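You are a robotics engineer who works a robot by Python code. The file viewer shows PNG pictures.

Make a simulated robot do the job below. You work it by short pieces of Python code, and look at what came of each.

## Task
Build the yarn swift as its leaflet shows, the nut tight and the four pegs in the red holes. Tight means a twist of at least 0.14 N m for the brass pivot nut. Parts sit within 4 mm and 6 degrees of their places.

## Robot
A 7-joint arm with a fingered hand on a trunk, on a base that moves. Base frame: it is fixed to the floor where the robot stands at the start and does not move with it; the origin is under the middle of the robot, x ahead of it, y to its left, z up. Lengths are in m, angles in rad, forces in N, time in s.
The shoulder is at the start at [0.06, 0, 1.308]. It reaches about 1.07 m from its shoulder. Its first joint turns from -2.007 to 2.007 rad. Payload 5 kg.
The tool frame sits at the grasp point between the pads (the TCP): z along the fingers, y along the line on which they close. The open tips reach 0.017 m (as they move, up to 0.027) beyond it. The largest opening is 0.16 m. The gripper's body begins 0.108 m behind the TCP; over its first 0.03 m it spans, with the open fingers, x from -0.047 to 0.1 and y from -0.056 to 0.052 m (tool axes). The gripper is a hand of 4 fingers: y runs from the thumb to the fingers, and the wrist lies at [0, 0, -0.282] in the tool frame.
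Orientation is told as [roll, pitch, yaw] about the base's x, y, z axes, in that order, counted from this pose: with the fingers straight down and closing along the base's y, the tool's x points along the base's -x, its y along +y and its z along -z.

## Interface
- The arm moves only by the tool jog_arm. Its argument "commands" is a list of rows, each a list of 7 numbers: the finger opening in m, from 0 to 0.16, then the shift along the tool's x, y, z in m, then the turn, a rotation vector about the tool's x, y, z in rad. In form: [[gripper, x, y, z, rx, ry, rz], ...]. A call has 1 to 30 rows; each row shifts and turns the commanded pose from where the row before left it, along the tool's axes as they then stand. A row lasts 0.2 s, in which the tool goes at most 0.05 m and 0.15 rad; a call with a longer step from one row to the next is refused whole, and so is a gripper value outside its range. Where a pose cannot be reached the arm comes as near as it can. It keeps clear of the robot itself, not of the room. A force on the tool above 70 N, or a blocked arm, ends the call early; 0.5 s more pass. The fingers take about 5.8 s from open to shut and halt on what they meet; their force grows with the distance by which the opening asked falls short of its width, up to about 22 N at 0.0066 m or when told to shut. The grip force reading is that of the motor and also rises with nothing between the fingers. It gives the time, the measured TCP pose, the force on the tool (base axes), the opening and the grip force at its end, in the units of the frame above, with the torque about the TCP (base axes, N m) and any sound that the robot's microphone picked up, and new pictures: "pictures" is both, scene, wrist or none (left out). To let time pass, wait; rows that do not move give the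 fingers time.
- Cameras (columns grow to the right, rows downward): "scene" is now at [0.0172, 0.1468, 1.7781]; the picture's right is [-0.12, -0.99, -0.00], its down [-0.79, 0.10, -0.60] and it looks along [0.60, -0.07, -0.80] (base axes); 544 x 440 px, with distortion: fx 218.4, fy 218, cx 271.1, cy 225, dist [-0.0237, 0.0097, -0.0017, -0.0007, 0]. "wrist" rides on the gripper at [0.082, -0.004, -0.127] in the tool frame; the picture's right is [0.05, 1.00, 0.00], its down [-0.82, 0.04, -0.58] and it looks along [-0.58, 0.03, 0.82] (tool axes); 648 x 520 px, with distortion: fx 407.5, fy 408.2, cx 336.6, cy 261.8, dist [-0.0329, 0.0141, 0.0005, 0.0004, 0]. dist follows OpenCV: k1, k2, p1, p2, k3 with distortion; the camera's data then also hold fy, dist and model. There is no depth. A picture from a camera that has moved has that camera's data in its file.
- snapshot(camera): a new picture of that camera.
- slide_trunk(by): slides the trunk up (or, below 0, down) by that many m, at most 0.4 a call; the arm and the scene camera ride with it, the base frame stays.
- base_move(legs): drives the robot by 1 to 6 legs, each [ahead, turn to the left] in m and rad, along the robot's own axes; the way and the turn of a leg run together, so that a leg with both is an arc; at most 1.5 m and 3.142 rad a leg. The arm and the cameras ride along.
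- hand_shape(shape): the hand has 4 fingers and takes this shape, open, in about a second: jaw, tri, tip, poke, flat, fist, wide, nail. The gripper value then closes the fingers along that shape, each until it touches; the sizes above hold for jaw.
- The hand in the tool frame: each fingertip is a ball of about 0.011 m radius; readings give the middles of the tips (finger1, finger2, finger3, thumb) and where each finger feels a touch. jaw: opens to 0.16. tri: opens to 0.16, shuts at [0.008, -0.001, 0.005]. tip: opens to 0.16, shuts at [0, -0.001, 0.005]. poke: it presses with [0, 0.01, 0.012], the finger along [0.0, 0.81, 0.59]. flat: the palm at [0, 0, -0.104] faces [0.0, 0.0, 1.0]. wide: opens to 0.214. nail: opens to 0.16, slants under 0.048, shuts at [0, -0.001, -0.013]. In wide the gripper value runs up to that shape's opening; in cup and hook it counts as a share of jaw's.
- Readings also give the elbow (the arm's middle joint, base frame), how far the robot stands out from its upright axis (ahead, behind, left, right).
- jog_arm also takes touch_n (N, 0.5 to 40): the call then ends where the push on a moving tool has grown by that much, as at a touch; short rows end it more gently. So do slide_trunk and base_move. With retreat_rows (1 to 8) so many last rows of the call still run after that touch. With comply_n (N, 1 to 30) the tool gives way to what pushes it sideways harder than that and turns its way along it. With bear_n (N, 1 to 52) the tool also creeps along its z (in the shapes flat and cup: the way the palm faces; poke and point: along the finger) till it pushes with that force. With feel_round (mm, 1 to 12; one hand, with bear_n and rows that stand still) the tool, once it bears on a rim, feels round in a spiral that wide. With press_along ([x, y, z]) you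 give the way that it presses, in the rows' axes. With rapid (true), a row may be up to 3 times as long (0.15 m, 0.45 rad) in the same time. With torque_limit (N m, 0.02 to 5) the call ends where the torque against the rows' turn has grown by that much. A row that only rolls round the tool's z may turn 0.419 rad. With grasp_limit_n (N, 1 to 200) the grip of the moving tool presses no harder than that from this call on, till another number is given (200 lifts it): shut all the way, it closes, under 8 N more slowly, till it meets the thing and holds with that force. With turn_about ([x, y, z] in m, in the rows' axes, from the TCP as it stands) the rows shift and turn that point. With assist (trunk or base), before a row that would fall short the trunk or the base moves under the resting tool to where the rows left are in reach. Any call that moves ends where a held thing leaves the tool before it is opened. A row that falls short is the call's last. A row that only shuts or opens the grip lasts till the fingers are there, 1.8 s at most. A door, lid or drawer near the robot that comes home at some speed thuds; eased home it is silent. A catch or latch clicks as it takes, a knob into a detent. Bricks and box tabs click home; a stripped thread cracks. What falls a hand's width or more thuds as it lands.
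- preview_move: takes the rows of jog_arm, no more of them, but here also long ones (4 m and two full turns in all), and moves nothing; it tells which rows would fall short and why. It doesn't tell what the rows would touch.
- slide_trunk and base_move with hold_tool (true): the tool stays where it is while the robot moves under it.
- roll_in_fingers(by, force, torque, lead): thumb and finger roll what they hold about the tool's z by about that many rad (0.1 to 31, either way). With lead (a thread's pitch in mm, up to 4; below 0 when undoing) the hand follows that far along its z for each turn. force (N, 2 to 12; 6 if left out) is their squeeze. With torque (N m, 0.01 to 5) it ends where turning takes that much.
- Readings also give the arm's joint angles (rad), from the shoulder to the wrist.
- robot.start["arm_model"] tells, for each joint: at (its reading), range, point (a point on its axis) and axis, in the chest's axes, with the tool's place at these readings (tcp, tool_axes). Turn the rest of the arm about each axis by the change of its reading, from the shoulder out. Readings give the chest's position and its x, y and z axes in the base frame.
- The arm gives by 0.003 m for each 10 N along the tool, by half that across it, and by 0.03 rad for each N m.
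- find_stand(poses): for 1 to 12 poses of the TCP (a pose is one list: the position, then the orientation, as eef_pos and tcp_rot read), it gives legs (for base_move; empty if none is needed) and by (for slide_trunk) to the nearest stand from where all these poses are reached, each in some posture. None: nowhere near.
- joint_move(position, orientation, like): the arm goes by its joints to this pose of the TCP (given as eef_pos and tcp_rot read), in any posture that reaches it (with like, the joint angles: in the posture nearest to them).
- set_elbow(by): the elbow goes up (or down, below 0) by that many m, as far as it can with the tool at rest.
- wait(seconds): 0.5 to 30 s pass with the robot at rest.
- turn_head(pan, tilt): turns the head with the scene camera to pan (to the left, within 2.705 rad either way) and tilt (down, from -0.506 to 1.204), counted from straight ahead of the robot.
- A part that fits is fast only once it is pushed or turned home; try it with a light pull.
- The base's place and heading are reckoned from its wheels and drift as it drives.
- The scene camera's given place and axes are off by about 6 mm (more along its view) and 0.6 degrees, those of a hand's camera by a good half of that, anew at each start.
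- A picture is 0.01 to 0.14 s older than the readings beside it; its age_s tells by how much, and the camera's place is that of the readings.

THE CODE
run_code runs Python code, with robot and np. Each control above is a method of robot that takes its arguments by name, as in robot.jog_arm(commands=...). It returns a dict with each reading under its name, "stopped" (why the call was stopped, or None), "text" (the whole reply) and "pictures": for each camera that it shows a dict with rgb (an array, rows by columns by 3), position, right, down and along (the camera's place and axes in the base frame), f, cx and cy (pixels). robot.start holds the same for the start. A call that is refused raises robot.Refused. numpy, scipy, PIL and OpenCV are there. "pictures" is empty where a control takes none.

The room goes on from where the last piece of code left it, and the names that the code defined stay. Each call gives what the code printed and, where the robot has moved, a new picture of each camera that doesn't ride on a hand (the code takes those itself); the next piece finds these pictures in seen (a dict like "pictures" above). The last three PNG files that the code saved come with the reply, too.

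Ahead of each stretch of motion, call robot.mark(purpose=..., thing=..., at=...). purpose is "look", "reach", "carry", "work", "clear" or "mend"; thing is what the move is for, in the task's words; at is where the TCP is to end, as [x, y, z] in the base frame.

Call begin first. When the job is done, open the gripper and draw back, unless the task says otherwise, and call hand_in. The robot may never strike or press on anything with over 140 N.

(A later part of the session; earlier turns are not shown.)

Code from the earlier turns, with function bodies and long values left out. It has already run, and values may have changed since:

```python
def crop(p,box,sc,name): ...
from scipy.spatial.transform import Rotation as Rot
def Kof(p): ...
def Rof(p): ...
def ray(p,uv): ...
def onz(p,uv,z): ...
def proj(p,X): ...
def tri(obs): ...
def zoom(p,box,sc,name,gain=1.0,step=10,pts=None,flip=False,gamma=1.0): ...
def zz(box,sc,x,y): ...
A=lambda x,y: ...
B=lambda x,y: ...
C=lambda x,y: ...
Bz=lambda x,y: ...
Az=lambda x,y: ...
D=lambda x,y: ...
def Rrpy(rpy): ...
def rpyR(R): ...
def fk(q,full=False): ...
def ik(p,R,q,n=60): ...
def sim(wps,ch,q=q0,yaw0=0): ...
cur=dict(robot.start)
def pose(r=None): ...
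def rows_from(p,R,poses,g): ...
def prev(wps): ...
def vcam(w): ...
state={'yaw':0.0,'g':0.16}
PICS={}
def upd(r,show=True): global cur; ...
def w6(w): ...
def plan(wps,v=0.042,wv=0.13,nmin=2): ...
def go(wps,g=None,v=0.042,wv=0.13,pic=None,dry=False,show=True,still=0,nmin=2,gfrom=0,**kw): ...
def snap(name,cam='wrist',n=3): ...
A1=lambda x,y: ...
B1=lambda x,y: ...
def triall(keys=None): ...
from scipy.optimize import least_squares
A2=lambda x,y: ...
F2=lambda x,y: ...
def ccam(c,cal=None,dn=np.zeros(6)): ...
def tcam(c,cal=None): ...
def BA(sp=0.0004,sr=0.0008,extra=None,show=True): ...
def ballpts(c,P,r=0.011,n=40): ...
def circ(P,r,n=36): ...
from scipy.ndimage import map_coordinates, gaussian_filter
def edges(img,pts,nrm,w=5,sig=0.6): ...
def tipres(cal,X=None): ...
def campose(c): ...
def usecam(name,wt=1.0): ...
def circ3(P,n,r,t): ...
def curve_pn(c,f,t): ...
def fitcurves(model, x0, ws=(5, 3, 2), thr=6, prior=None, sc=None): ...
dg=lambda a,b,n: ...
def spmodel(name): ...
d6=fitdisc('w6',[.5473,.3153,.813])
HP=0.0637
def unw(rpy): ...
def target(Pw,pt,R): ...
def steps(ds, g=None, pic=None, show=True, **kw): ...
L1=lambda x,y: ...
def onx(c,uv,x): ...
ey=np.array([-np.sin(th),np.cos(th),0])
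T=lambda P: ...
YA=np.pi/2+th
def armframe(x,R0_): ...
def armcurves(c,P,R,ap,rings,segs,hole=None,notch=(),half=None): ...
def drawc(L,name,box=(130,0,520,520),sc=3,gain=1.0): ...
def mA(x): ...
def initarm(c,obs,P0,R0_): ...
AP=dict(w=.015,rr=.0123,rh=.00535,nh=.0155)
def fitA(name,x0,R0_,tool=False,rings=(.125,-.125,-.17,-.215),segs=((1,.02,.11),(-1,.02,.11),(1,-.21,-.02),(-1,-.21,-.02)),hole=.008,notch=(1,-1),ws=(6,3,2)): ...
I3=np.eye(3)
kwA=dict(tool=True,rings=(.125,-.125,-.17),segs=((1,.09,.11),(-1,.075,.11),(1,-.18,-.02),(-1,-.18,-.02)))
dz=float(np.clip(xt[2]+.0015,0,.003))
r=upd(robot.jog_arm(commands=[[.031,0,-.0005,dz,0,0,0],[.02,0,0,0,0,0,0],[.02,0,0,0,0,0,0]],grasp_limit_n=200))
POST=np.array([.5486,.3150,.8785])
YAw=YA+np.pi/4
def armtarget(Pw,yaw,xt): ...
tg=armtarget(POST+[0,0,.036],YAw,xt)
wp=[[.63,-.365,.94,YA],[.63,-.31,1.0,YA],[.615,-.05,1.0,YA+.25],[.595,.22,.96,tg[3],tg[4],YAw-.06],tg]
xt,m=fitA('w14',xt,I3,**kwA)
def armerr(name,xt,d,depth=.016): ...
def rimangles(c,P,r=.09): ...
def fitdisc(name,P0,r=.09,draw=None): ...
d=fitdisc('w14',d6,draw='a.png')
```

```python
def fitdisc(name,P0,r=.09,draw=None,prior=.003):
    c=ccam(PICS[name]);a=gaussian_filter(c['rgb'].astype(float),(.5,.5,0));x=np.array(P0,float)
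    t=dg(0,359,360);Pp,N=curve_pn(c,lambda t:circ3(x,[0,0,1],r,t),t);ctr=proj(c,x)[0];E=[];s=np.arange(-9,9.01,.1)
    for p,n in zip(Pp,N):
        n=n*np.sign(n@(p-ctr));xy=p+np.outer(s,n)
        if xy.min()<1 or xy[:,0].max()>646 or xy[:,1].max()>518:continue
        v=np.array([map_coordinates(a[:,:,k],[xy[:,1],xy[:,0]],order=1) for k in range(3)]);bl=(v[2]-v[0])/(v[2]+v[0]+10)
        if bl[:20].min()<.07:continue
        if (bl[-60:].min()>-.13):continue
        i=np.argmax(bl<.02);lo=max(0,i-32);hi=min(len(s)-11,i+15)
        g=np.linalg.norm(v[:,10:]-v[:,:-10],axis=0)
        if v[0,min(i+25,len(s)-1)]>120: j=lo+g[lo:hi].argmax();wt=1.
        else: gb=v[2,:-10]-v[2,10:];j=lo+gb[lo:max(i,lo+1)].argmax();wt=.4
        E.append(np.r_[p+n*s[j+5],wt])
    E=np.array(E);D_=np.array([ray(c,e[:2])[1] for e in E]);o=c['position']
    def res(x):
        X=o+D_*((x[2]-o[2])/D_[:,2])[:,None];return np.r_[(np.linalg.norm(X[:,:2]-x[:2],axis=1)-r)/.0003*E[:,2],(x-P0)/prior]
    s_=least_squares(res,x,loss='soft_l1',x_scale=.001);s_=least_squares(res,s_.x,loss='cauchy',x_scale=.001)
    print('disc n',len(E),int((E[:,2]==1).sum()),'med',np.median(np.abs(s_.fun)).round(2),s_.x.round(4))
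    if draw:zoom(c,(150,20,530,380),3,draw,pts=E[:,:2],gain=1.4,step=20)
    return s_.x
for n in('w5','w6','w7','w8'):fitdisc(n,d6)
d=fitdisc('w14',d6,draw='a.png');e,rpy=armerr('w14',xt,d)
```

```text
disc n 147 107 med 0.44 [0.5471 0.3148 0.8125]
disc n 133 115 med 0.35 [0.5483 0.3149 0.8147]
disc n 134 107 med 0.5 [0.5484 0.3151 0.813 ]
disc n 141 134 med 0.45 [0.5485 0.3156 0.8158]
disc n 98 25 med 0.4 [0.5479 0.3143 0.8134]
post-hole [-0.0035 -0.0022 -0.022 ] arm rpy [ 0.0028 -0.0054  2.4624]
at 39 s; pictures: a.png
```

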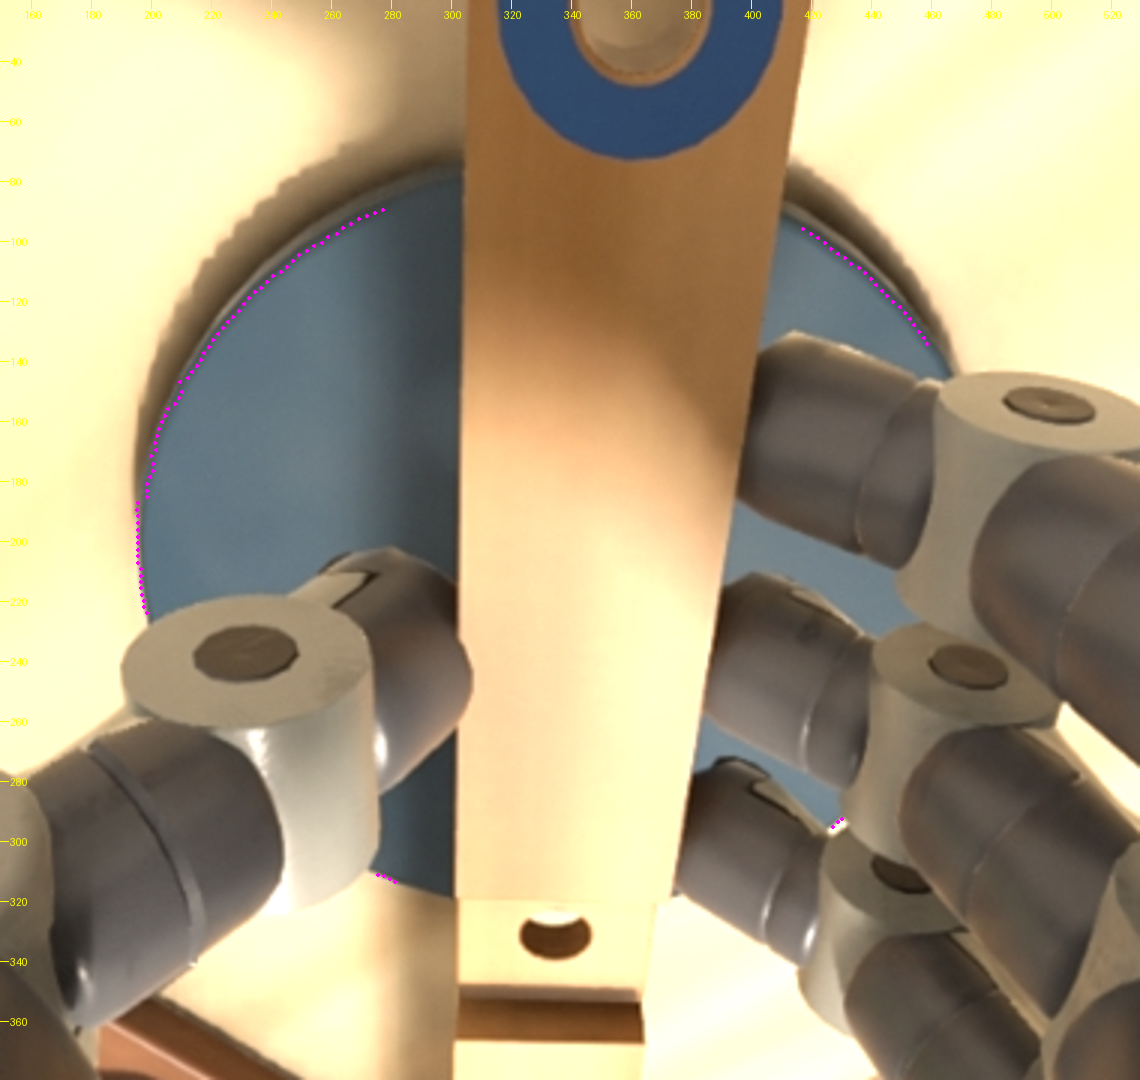

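```python
tg=armtarget(d+[0,0,HP+.016+.004],2.4624,xt)
robot.mark(purpose='carry',thing='lower arm onto the post',at=[tg[0],tg[1],.86])
go([tg],v=.012,pic='w15',show=False);usecam('w15')
xt,m=fitA('w15',xt,I3,**kwA);d=fitdisc('w15',d6,draw='a.png');e,rpy=armerr('w15',xt,d);print(cur['ft_force'])
```

```text
cam tcp [0.5899 0.2833 0.895 ] [ 0.0118 -0.0195  2.4709]
n 165 med 0.1 x [-0.053   0.001  -0.0013  0.0163  0.0217  0.0106]
disc n 105 35 med 0.37 [0.5476 0.3144 0.8136]
post-hole [-0.0003 -0.0011 -0.0041] arm rpy [-4.5000e-03  2.3000e-03  2.4604e+00]
[-0.1, -0.3, -1.4]
at 40 s; pictures: scene, w15.png, a.png
```

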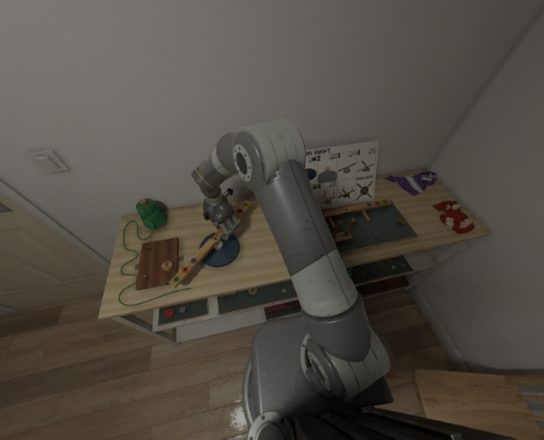

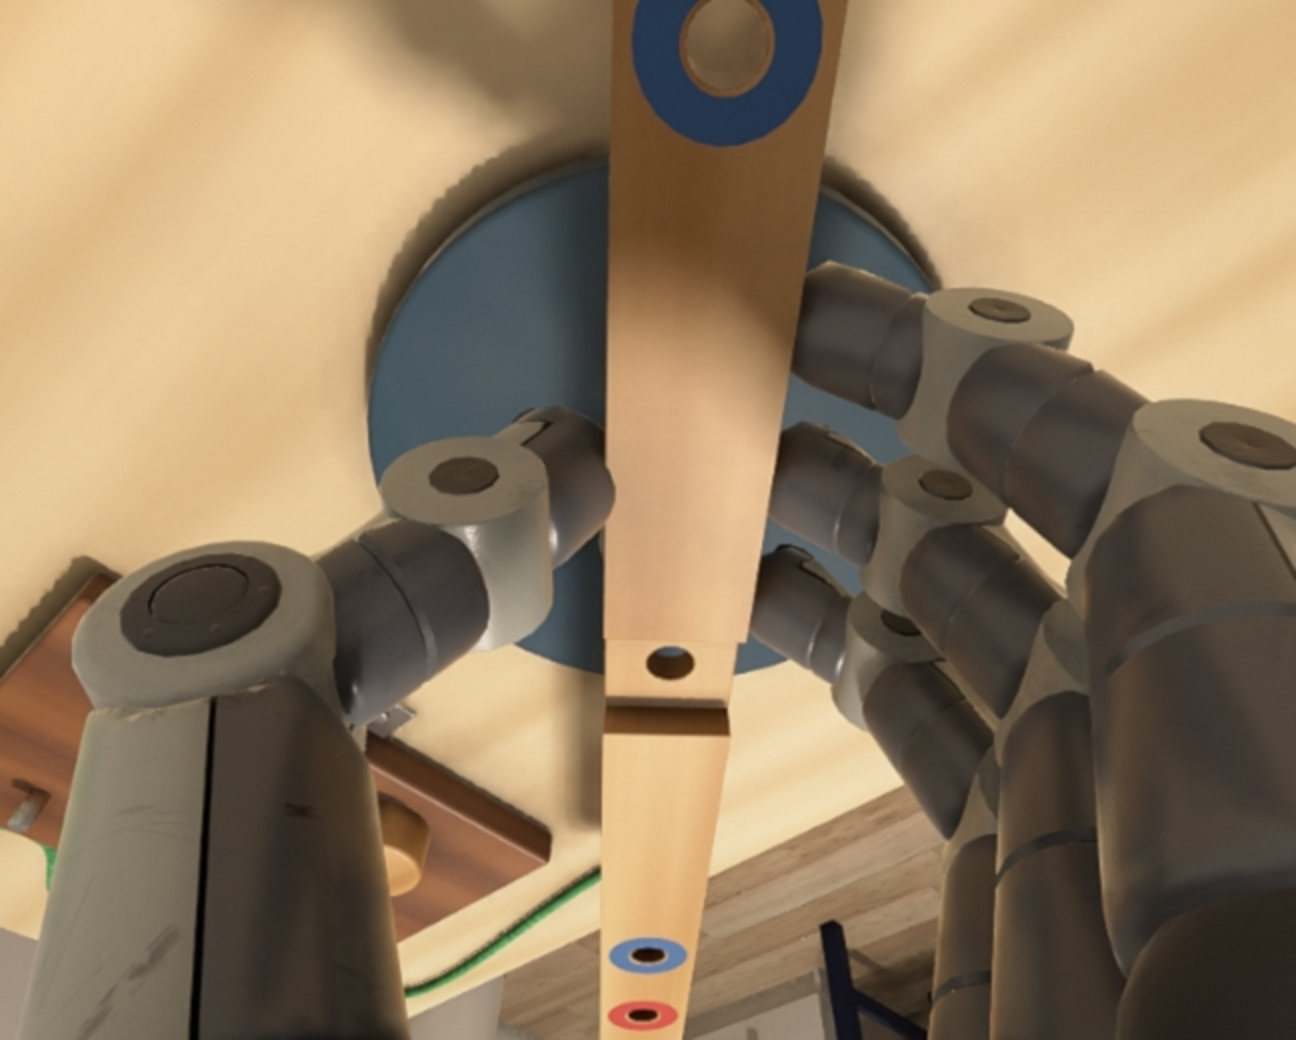

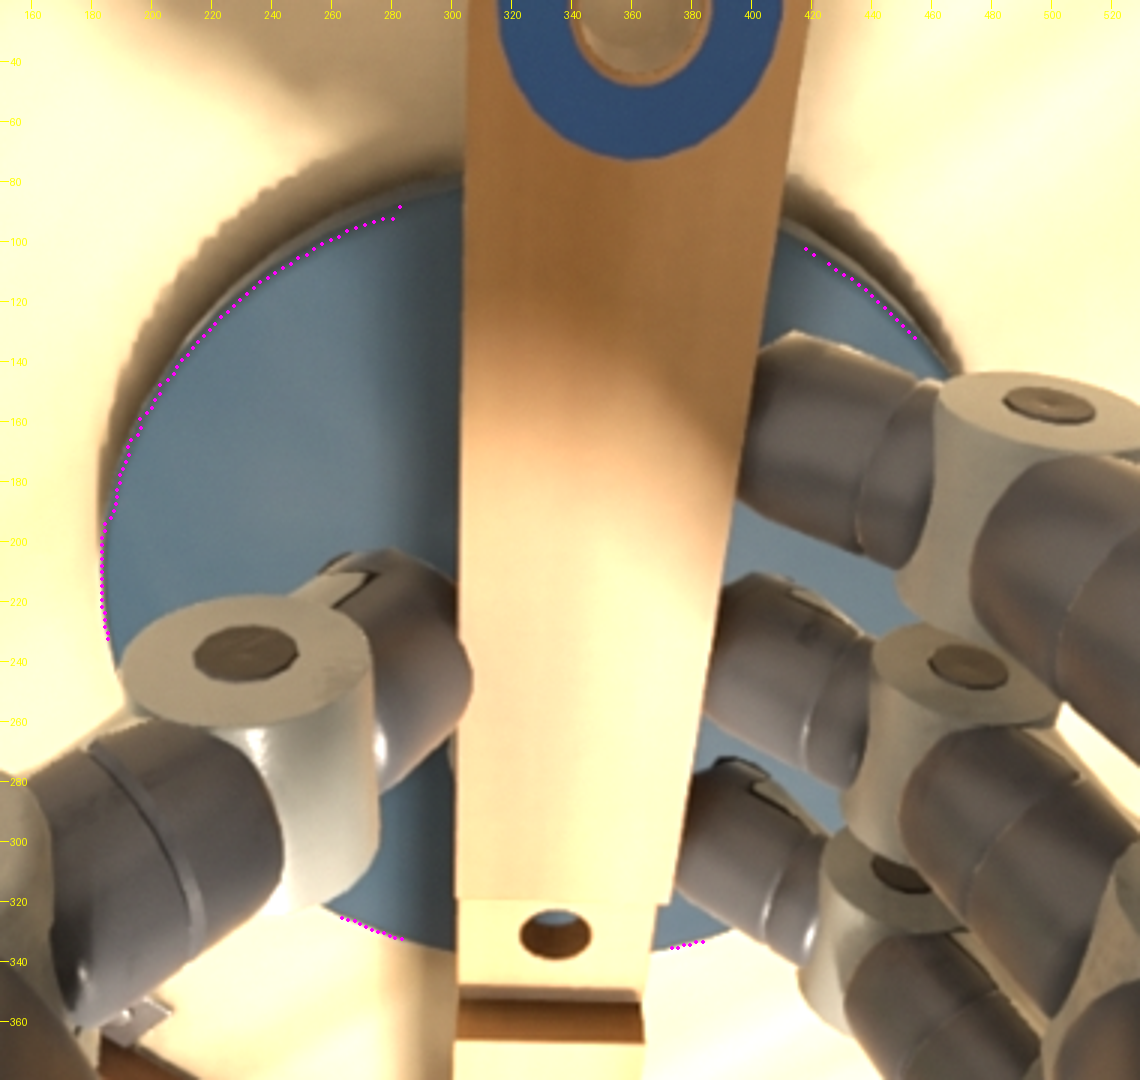

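```python
r=steps([[-.0002,-.0009,-.002],[0,0,-.002]]+[[0,0,-.003]]*10+[[0,0,-.002]]*2,touch_n=2.5,pic='w16')
xt,m=fitA('w16',xt,I3,**{**kwA,'hole':None,'notch':(1,)});d=fitdisc('w16',d6);e,rpy=armerr('w16',xt,d)
```

```text
time: 43.9
eef_pos: [0.5901, 0.2822, 0.859]
tcp_rot: [0.013, -0.022, 2.472]
ft_force: [0.3, -0.2, -1.2]
moment: [0.01, -0.05, 0.0]
opening: 0.0281
grasp_force: 22.3
shape: jaw
fingertips: [[0.0302, 0.0236, 0.0062], [-0.0001, 0.0236, 0.0056], [-0.0302, 0.0228, 0.0053], [0.0006, -0.0244, 0.003]]
touch: [[0.0297, 0.0161, 0.0065], [-0.0001, 0.0155, 0.0057], [-0.03, 0.0143, 0.0051], [0.0001, -0.015, 0.0032]]
joint angles: [-0.367, 0.843, 0.161, 1.574, -0.386, 0.88, 2.599]
elbow: [0.3504, 0.118, 1.4049]
joints allow a turn about the tool's z of: [1.745, -5.934]
chest position: [0.001, -0.0002, 1.1785]
stopped in row 14: the force on the tool changed by as much as was asked; the commanded pose now lies on the row's line, as far along as the tool got
cam tcp [0.59   0.2816 0.8589] [ 0.0118 -0.019   2.4714]
n 121 med 0.06 x [-0.0529  0.0002 -0.0021 -0.0009  0.0059  0.013 ]
disc n 110 74 med 0.5 [0.5476 0.314  0.8137]
post-hole [-0.0006 -0.0003  0.0313] arm rpy [ 0.0129 -0.013   2.4585]
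at 44 s; pictures: scene, w16.png
```

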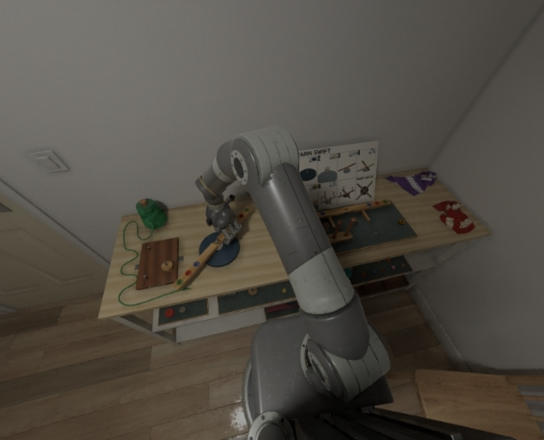

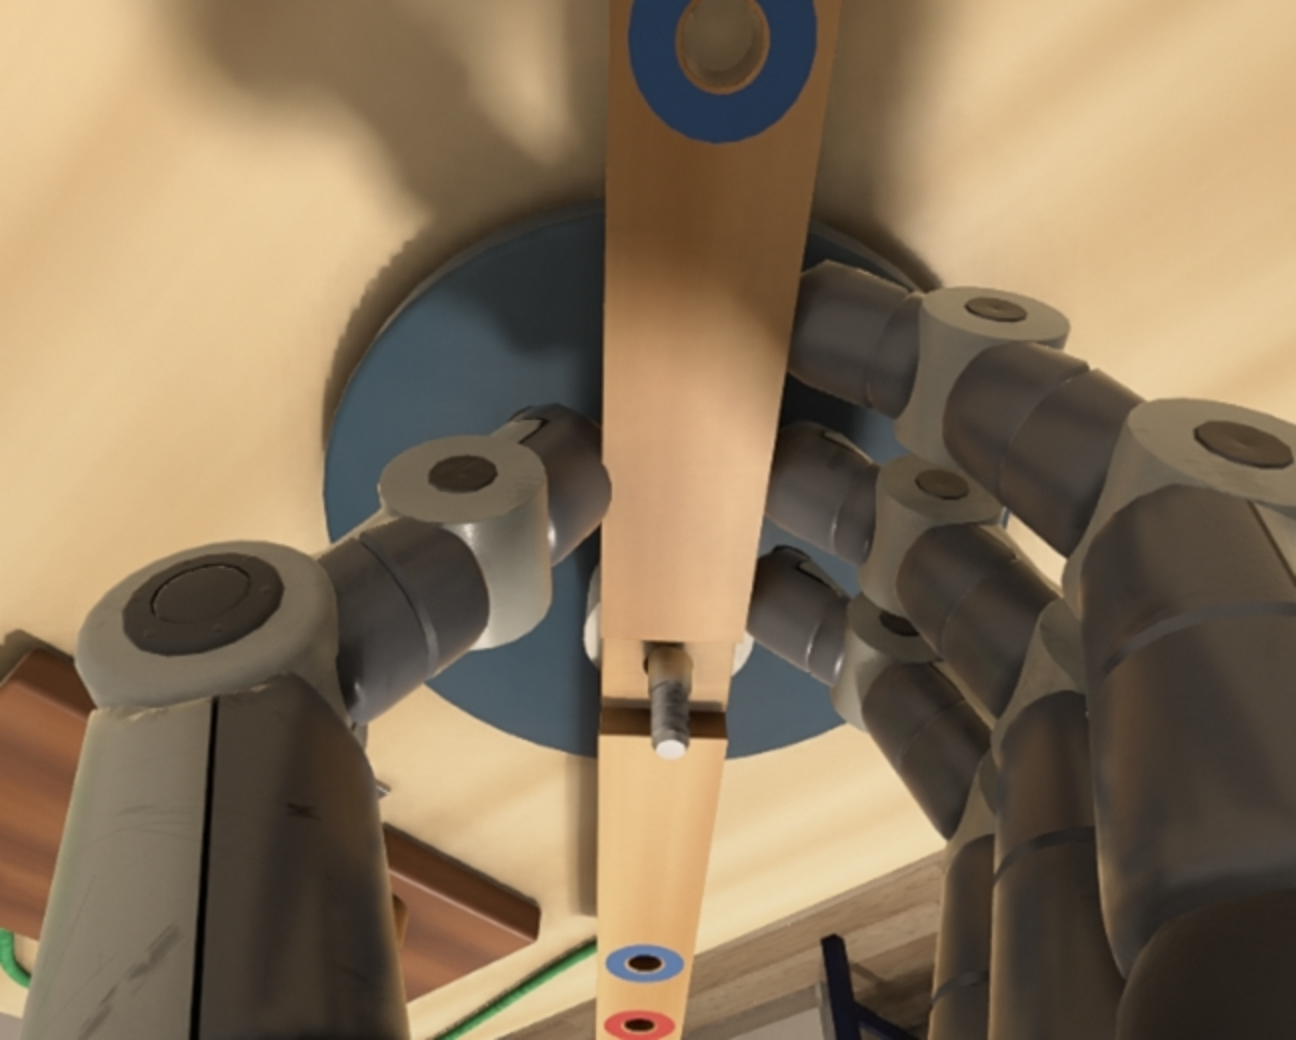

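```python
robot.mark(purpose='clear',thing='lower arm',at=[.59,.282,.91])
steps([[0,0,0]],g=0.040,show=False,pic='w17')
kwA2=dict(rings=(.125,-.125,-.17),segs=((1,.03,.11),(-1,.03,.11),(1,-.18,-.02),(-1,-.18,-.02)),hole=None,notch=(1,))
xAw,m=fitA('w17',np.array([.5476,.314,.8615,0,0,0]),Rrpy([0,0,2.4585]),**kwA2);print(rpyR(armframe(xAw,Rrpy([0,0,2.4585]))[1]))
YB=1.683+np.pi;PB=np.array([.680,-.3062,.838]);gB=PB-.060*ey
tg=[gB[0],gB[1],.862,YB]
wp=[[.59,.282,.905,2.47],[.595,.23,.965,2.7],[.63,-.03,1.0,3.75],[.668,-.27,.995,YB-.12],[gB[0]-.002,gB[1]+.008,.935,YB],tg]
go(wp,dry=True)
robot.mark(purpose='reach',thing='upper arm (notch down)',at=tg[:3])
go(wp,pic='w18');usecam('w18')
```

```text
cam tcp [0.5901 0.2818 0.8588] [ 0.0119 -0.0204  2.4712]
n 148 med 0.08 x [ 5.484e-01  3.143e-01  8.619e-01 -2.800e-03 -6.000e-04 -1.900e-03]
[ 2.75384427e-03 -6.17997783e-04  2.46036044e+00]
26 every row is in reach
fingertips at the last pose, as now bent (base frame): [[0.715, -0.333, 0.856], [0.718, -0.362, 0.856], [0.722, -0.392, 0.856], [0.657, -0.369, 0.858]]
time: 50.8
eef_pos: [0.687, -0.3662, 0.8626]
tcp_rot: [0.0, 0.002, -1.453]
ft_force: [0.6, -0.3, -0.5]
moment: [-0.04, 0.03, -0.02]
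opening: 0.0411
grasp_force: 0.1
shape: jaw
fingertips: [[0.0301, 0.0302, 0.0061], [0.0008, 0.0297, 0.0065], [-0.0298, 0.0304, 0.0054], [0.0003, -0.0316, 0.0036]]
joint angles: [0.733, 1.169, 0.447, 0.974, -0.822, 1.278, -0.791]
elbow: [0.3445, -0.2343, 1.2983]
joints allow a turn about the tool's z of: [4.538, -2.269]
chest position: [0.0007, -0.0004, 1.1789]
cam tcp [ 0.6869 -0.3645  0.8622] [ 1.0000e-04  1.6000e-03 -1.4522e+00]
at 51 s; pictures: scene, w17.png, w18.png
```

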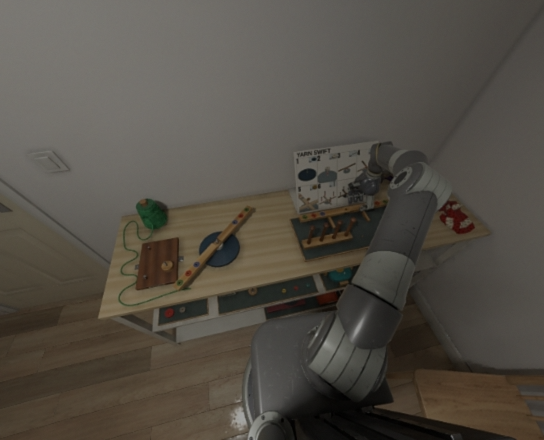

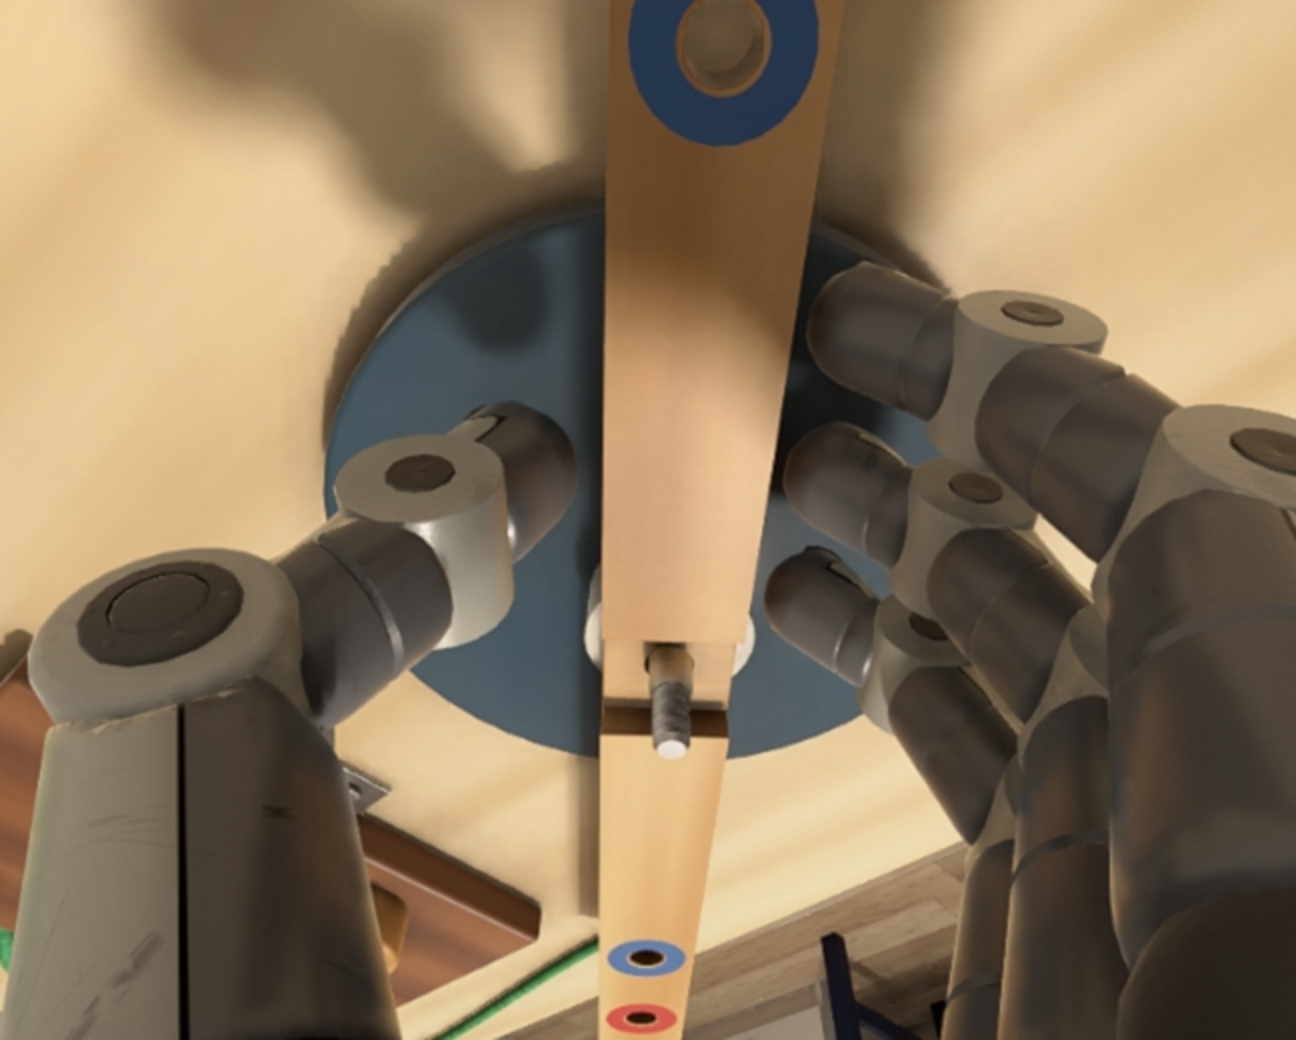

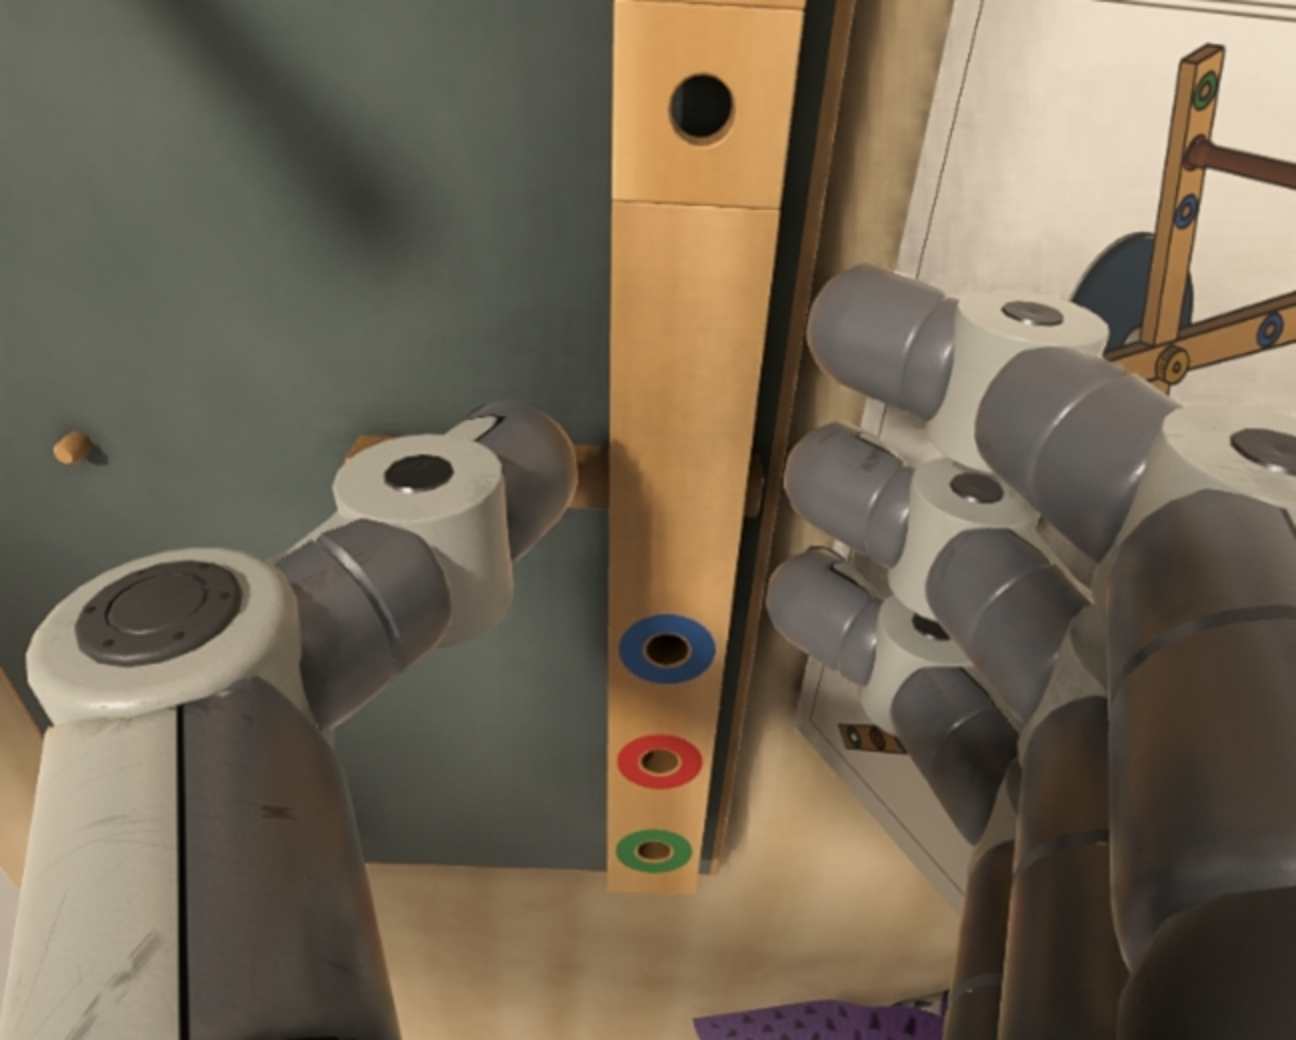

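```python
ct=tcam(PICS['w18'])
x0=initarm(ct,[([0,0,0],F2(702,109)),([-.125,0,0],F2(667,649)),([-.17,0,0],F2(659,761)),([-.215,0,0],F2(654,850))],[.06,0,.024],I3)
kwB=dict(tool=True,rings=(-.125,-.17,-.215),segs=((1,-.02,.012),(-1,-.03,.012),(1,-.23,-.11),(-1,-.23,-.08)),hole=0.,notch=())
xb,m=fitA('w18',x0,I3,ws=(3,2,2),**kwB)
p,Rt=campose(PICS['w18']);P,R=armframe(xb,I3);Pw=p+Rt@P;rp=unw(rpyR(Rt@R));print(Pw.round(4),rp.round(4))
print('block',[(R.T@(onz(ct,uv,xb[2]+.016)-P)).round(4) for uv in(F2(600,470),F2(600,508),F2(762,480))])
tg=target(Pw,[.060,.0008,-.0018],Rrpy([0,0,rp[2]]))
robot.mark(purpose='reach',thing='upper arm (notch down)',at=tg[:3])
r=go([tg],v=.008,g=.037,touch_n=4,pic='w19');usecam('w19')
xb,m=fitA('w19',np.array([.06,.0008,-.0018,0,0,0]),I3,**kwB)
```

```text
init [ 0.0602  0.0008  0.0235 -0.      0.0017  0.0025] 0.25
n 155 med 0.1 x [ 0.0599  0.0009  0.0235 -0.0025 -0.0008  0.002 ]
[ 0.6806 -0.3049  0.8387] [2.600e-03 8.000e-04 4.829e+00]
block [array([-0.0817, -0.0183,  0.016 ]), array([-0.0928, -0.0183,  0.016 ]), array([-0.0826,  0.0209,  0.0161])]
time: 52.4
eef_pos: [0.6891, -0.3668, 0.8361]
tcp_rot: [0.0, 0.002, -1.453]
ft_force: [0.9, -0.3, -0.2]
moment: [-0.03, 0.05, -0.03]
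opening: 0.0369
grasp_force: 0.1
shape: jaw
fingertips: [[0.0296, 0.029, 0.0053], [-0.0007, 0.029, 0.0065], [-0.0299, 0.0286, 0.0057], [0.0004, -0.0303, 0.0039]]
joint angles: [0.726, 1.215, 0.438, 0.951, -0.819, 1.248, -0.782]
elbow: [0.3525, -0.2386, 1.2815]
joints allow a turn about the tool's z of: [4.538, -2.269]
chest position: [0.0009, -0.0005, 1.1789]
cam tcp [ 0.6881 -0.3664  0.8365] [-1.6000e-03 -2.0000e-04 -1.4535e+00]
n 155 med 0.09 x [ 0.061  -0.0004 -0.0023 -0.001  -0.0022  0.0018]
at 52 s; pictures: scene, w19.png
```

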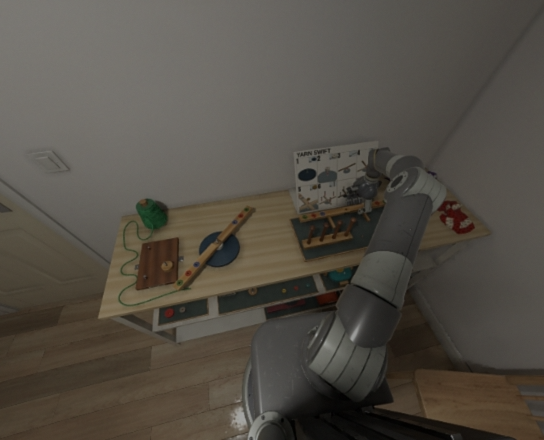

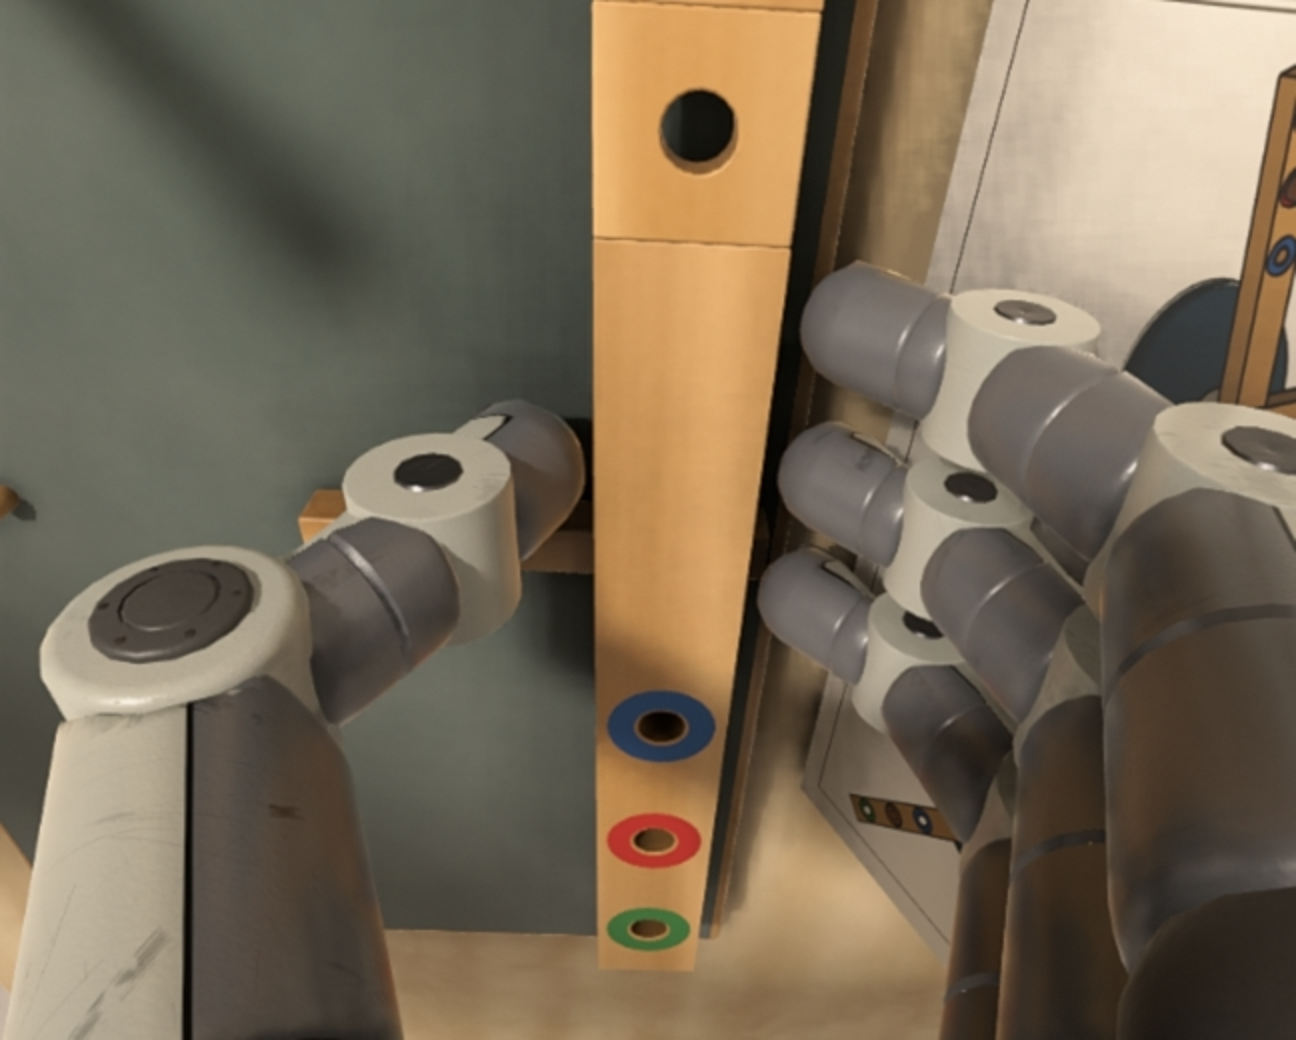

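```python
r=upd(robot.jog_arm(commands=[[.02,0,-.0008,0,0,0,0],[.02,0,0,0,0,0,0]]),False);state['g']=.02;print(r['grasp_force'],r['opening'],r.get('touch'))
if r['grasp_force']>12:
    YBw=2.4604+np.pi/2
    robot.mark(purpose='carry',thing='upper arm to the post, across the lower arm',at=[.51,.267,.905])
    steps([[0,0,.006],[0,0,.012],[-.002,0,.016],[-.003,0,.012]],pic='w20',show=False);xb,m=fitA('w20',xb+[0,.001,.0015,0,-.025,0],I3,**kwB)
    if abs(xb[4])<.08:
        tg=armtarget([.5484,.3145,.908],YBw,xb);print(np.round(tg,4))
        wp=[[.676,-.365,.94,YB],[.66,-.31,1.0,YB],[.59,-.05,1.0,YB-.3],[.522,.21,.955,tg[3],tg[4],YBw+.06],tg]
        go(wp,pic='w21');usecam('w21');xb,m=fitA('w21',xb,I3,**kwB)
```

```text
22.2 0.0281 [[0.03, 0.0155, 0.006], [0.0, 0.0159, 0.0052], [-0.0301, 0.0169, 0.0065], [-0.0003, -0.0141, 0.0025]]
cam tcp [ 0.6834 -0.3661  0.8829] [ 4.0000e-04 -1.6000e-03 -1.4543e+00]
n 155 med 0.09 x [ 0.0607  0.0012 -0.0019  0.0417 -0.019  -0.003 ]
[0.5092 0.2682 0.9049 0.0417 0.019  4.0286]
time: 59.6
eef_pos: [0.5104, 0.2679, 0.9048]
tcp_rot: [0.039, 0.018, -2.257]
ft_force: [-0.3, 1.0, -1.2]
moment: [-0.07, 0.07, -0.02]
opening: 0.0277
grasp_force: 21.5
shape: jaw
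fingertips: [[0.0299, 0.023, 0.0062], [0.0004, 0.0223, 0.006], [-0.0303, 0.0239, 0.0054], [0.0002, -0.024, 0.0027]]
touch: [[0.0302, 0.0153, 0.0047], [-0.0002, 0.0146, 0.0059], [-0.0299, 0.015, 0.0049], [0.0006, -0.0155, 0.0043]]
joint angles: [-0.204, 0.635, 0.431, 1.908, -0.668, 0.775, 1.415]
elbow: [0.3101, 0.0701, 1.4684]
joints allow a turn about the tool's z of: [3.491, -4.712]
chest position: [0.0004, -0.0011, 1.1771]
cam tcp [0.5109 0.2679 0.904 ] [ 0.0408  0.0175 -2.2561]
n 155 med 0.1 x [ 0.0605  0.0003 -0.0025  0.0267 -0.0063 -0.0084]
at 60 s; pictures: scene, w20.png, w21.png
```

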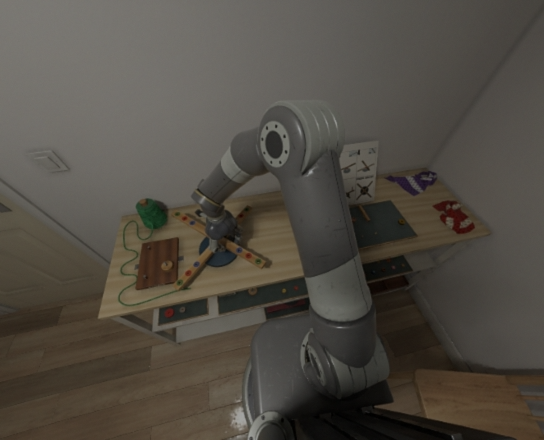

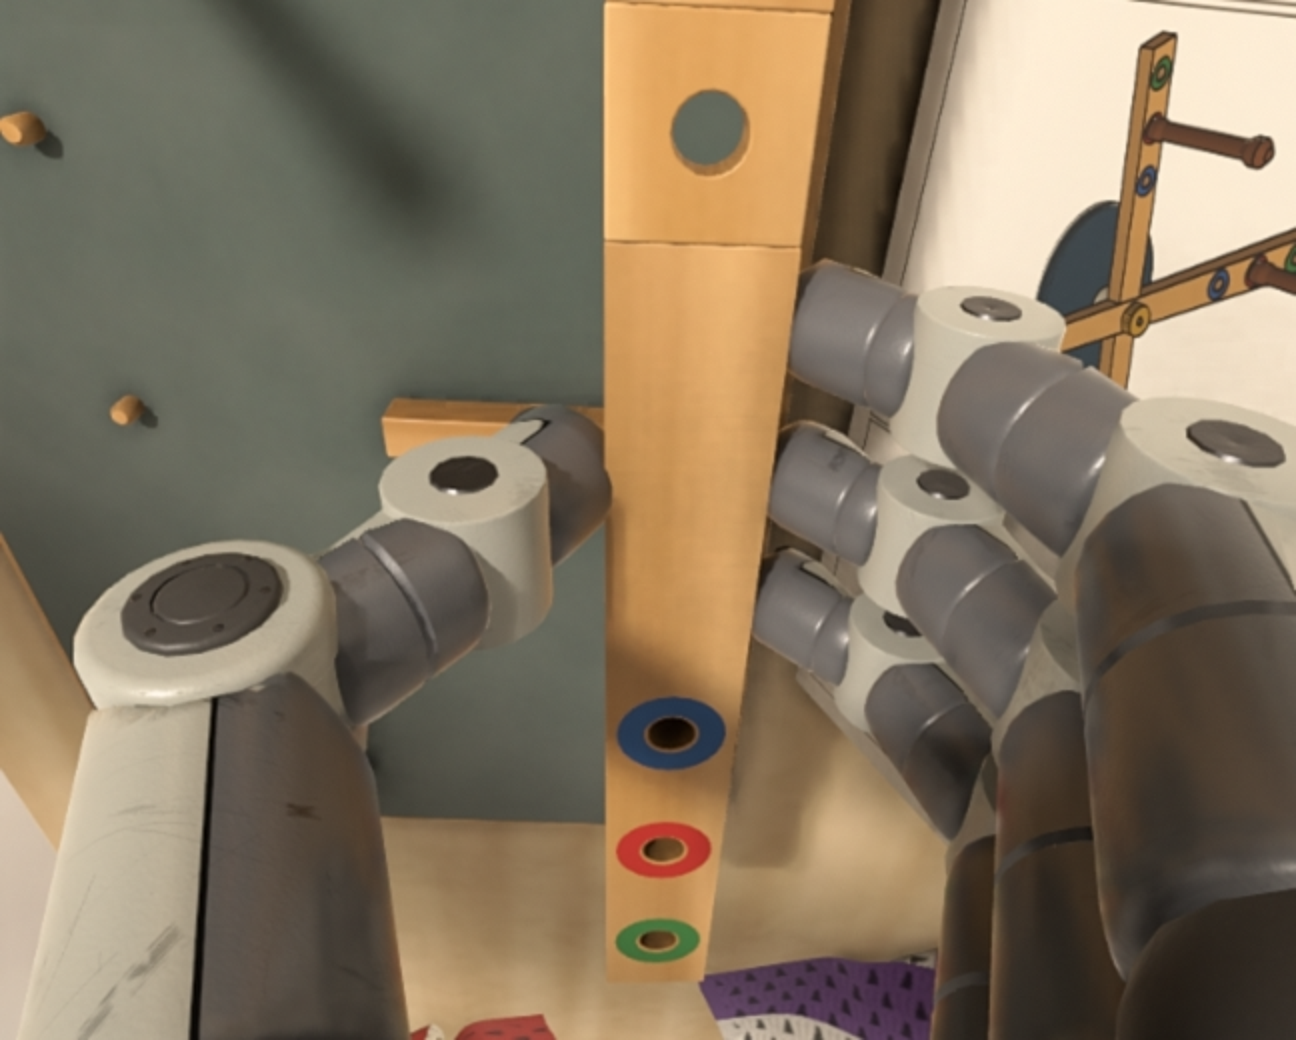

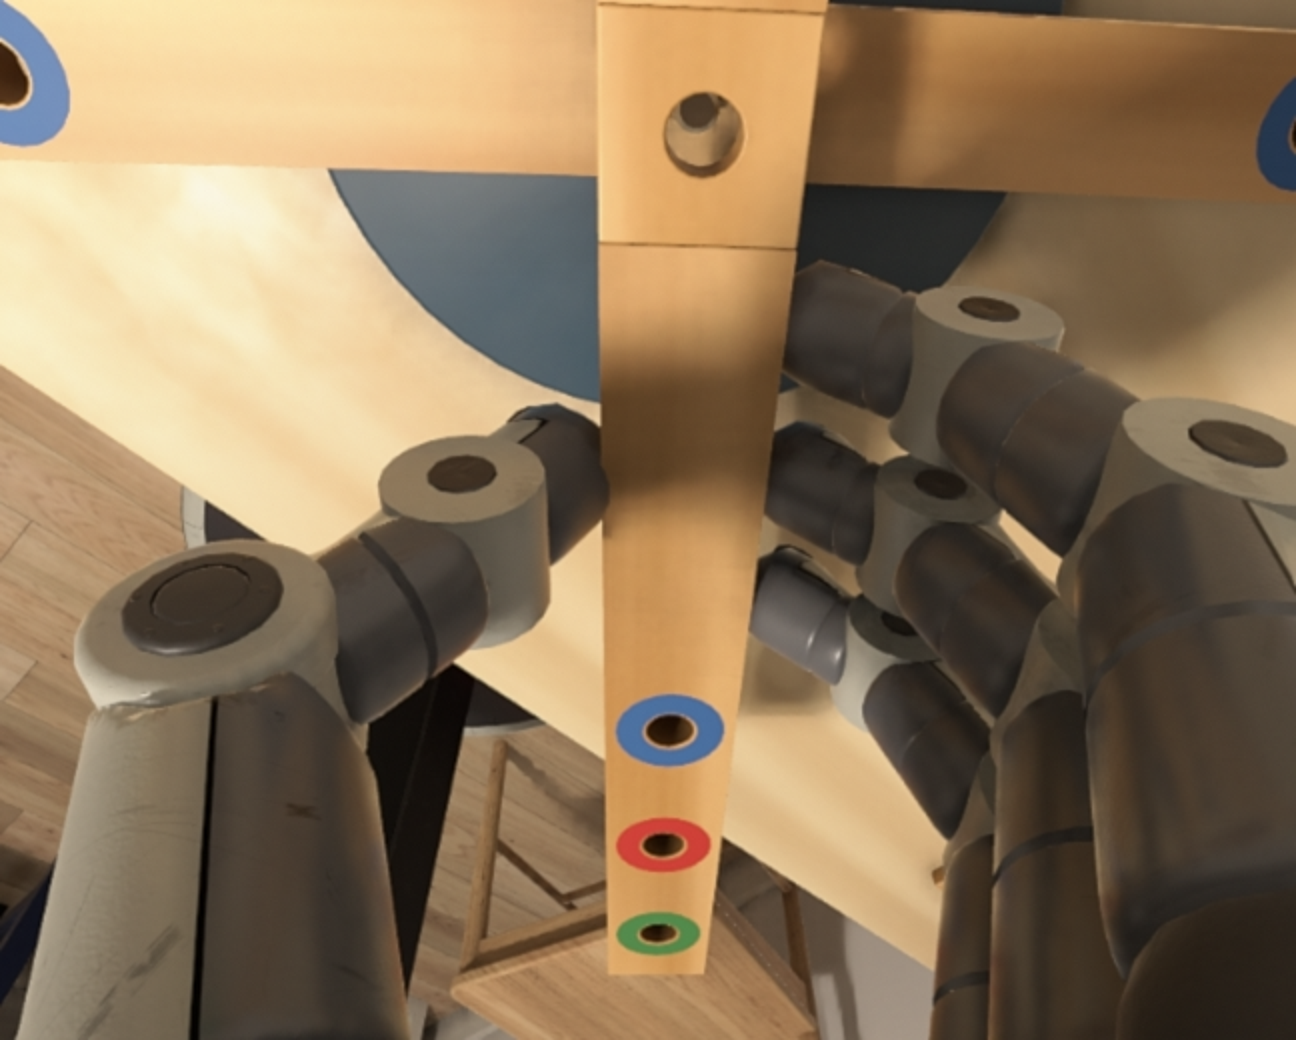

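```python
RAw=Rrpy([0,0,2.4604])
def fitA2(name,x0,rings=(.125,-.125),lim=.11):
    c=ccam(PICS[name])
    m=lambda x:armcurves(c,*armframe(x,RAw),AP,rings,((1,.035,lim),(-1,.035,lim),(1,-lim,-.035),(-1,-lim,-.035)),None,())
    x=fitcurves(m,x0,ws=(6,3,2),prior=[.01,.01,.01,.01,.05,.1]);return x,m
xA2,m=fitA2('w21',np.array([.5484,.3143,.8619,0,0,0]));drawc(m(xA2),'a.png',box=(0,0,648,130),sc=2)
PA,RA_=armframe(xA2,RAw);yA=rpyR(RA_)[2]
pt=onz(ccam(PICS['w21']),F2(699,109),PA[2]+.016);print('post',pt.round(4),'A',PA.round(4),yA)
p,Rt=campose(PICS['w21']);P,R=armframe(xb,I3);print('B',(p+Rt@P).round(4),unw(rpyR(Rt@R)).round(4),yA+np.pi/2)
if np.linalg.norm(pt[:2]-PA[:2])<.002:
    tg=armtarget(pt+[0,0,.012],yA+np.pi/2,xb)
    robot.mark(purpose='carry',thing='upper arm into the lower arm\'s notch',at=[tg[0],tg[1],.86])
    go([tg],v=.012,pic='w22',show=False);usecam('w22');xb,m=fitA('w22',xb,I3,**kwB)
    xA2,m=fitA2('w22',xA2,rings=(),lim=.10)
    zoom(PICS['w22'],(310,30,395,110),10,'b.png')
```

```text
n 62 med 0.09 x [ 0.5483  0.3155  0.8624 -0.0193  0.0281 -0.0088]
post [0.5501 0.3135 0.8784] A [0.5483 0.3155 0.8624] 2.469429039547211
B [0.5493 0.3146 0.9075] [0.0142 0.0109 4.0353] 4.040225366342108
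at 60 s; pictures: a.png
```

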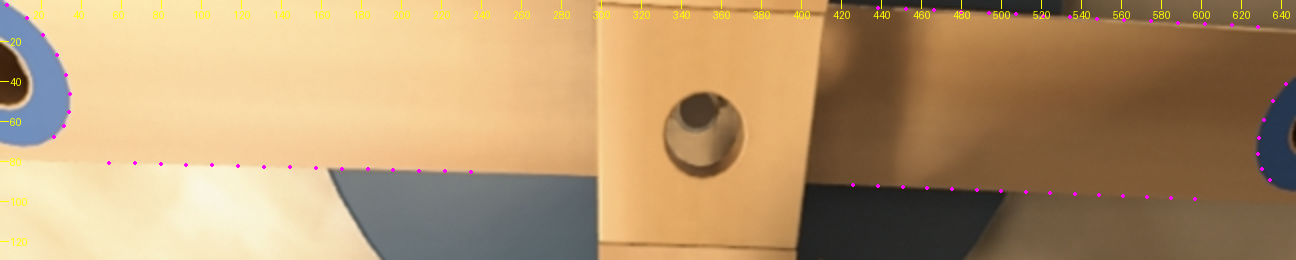

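```python
def fitA2(name,x0,rings=(.125,-.125),lim=.11,pr=.002):
    c=ccam(PICS[name])
    m=lambda x:armcurves(c,*armframe(x,RAw),AP,rings,((1,.035,lim),(-1,.035,lim),(1,-lim,-.035),(-1,-lim,-.035)),None,())
    x=fitcurves(m,x0,ws=(6,3,2),prior=[.01,.01,.01,pr,pr,.1]);return x,m
for pr in(.0005,.05):
    xA2,m=fitA2('w21',np.array([.5484,.3143,.8619,0,0,0]),pr=pr)
    if pr<.001:drawc(m(xA2),'a.png',box=(0,0,648,130),sc=2)
d=fitdisc('w21',d6,draw='c.png')
zoom(PICS['w21'],(320,35,385,100),12,'b.png')
snap('s21','scene');
```

```text
n 62 med 0.15 x [ 5.499e-01  3.142e-01  8.626e-01 -0.000e+00  1.000e-04 -3.900e-03]
n 62 med 0.09 x [ 0.5483  0.3155  0.8623 -0.0248  0.0281 -0.0087]
disc n 40 40 med 0.3 [0.5502 0.3133 0.8146]
at 60 s; pictures: c.png, b.png, s21.png
```

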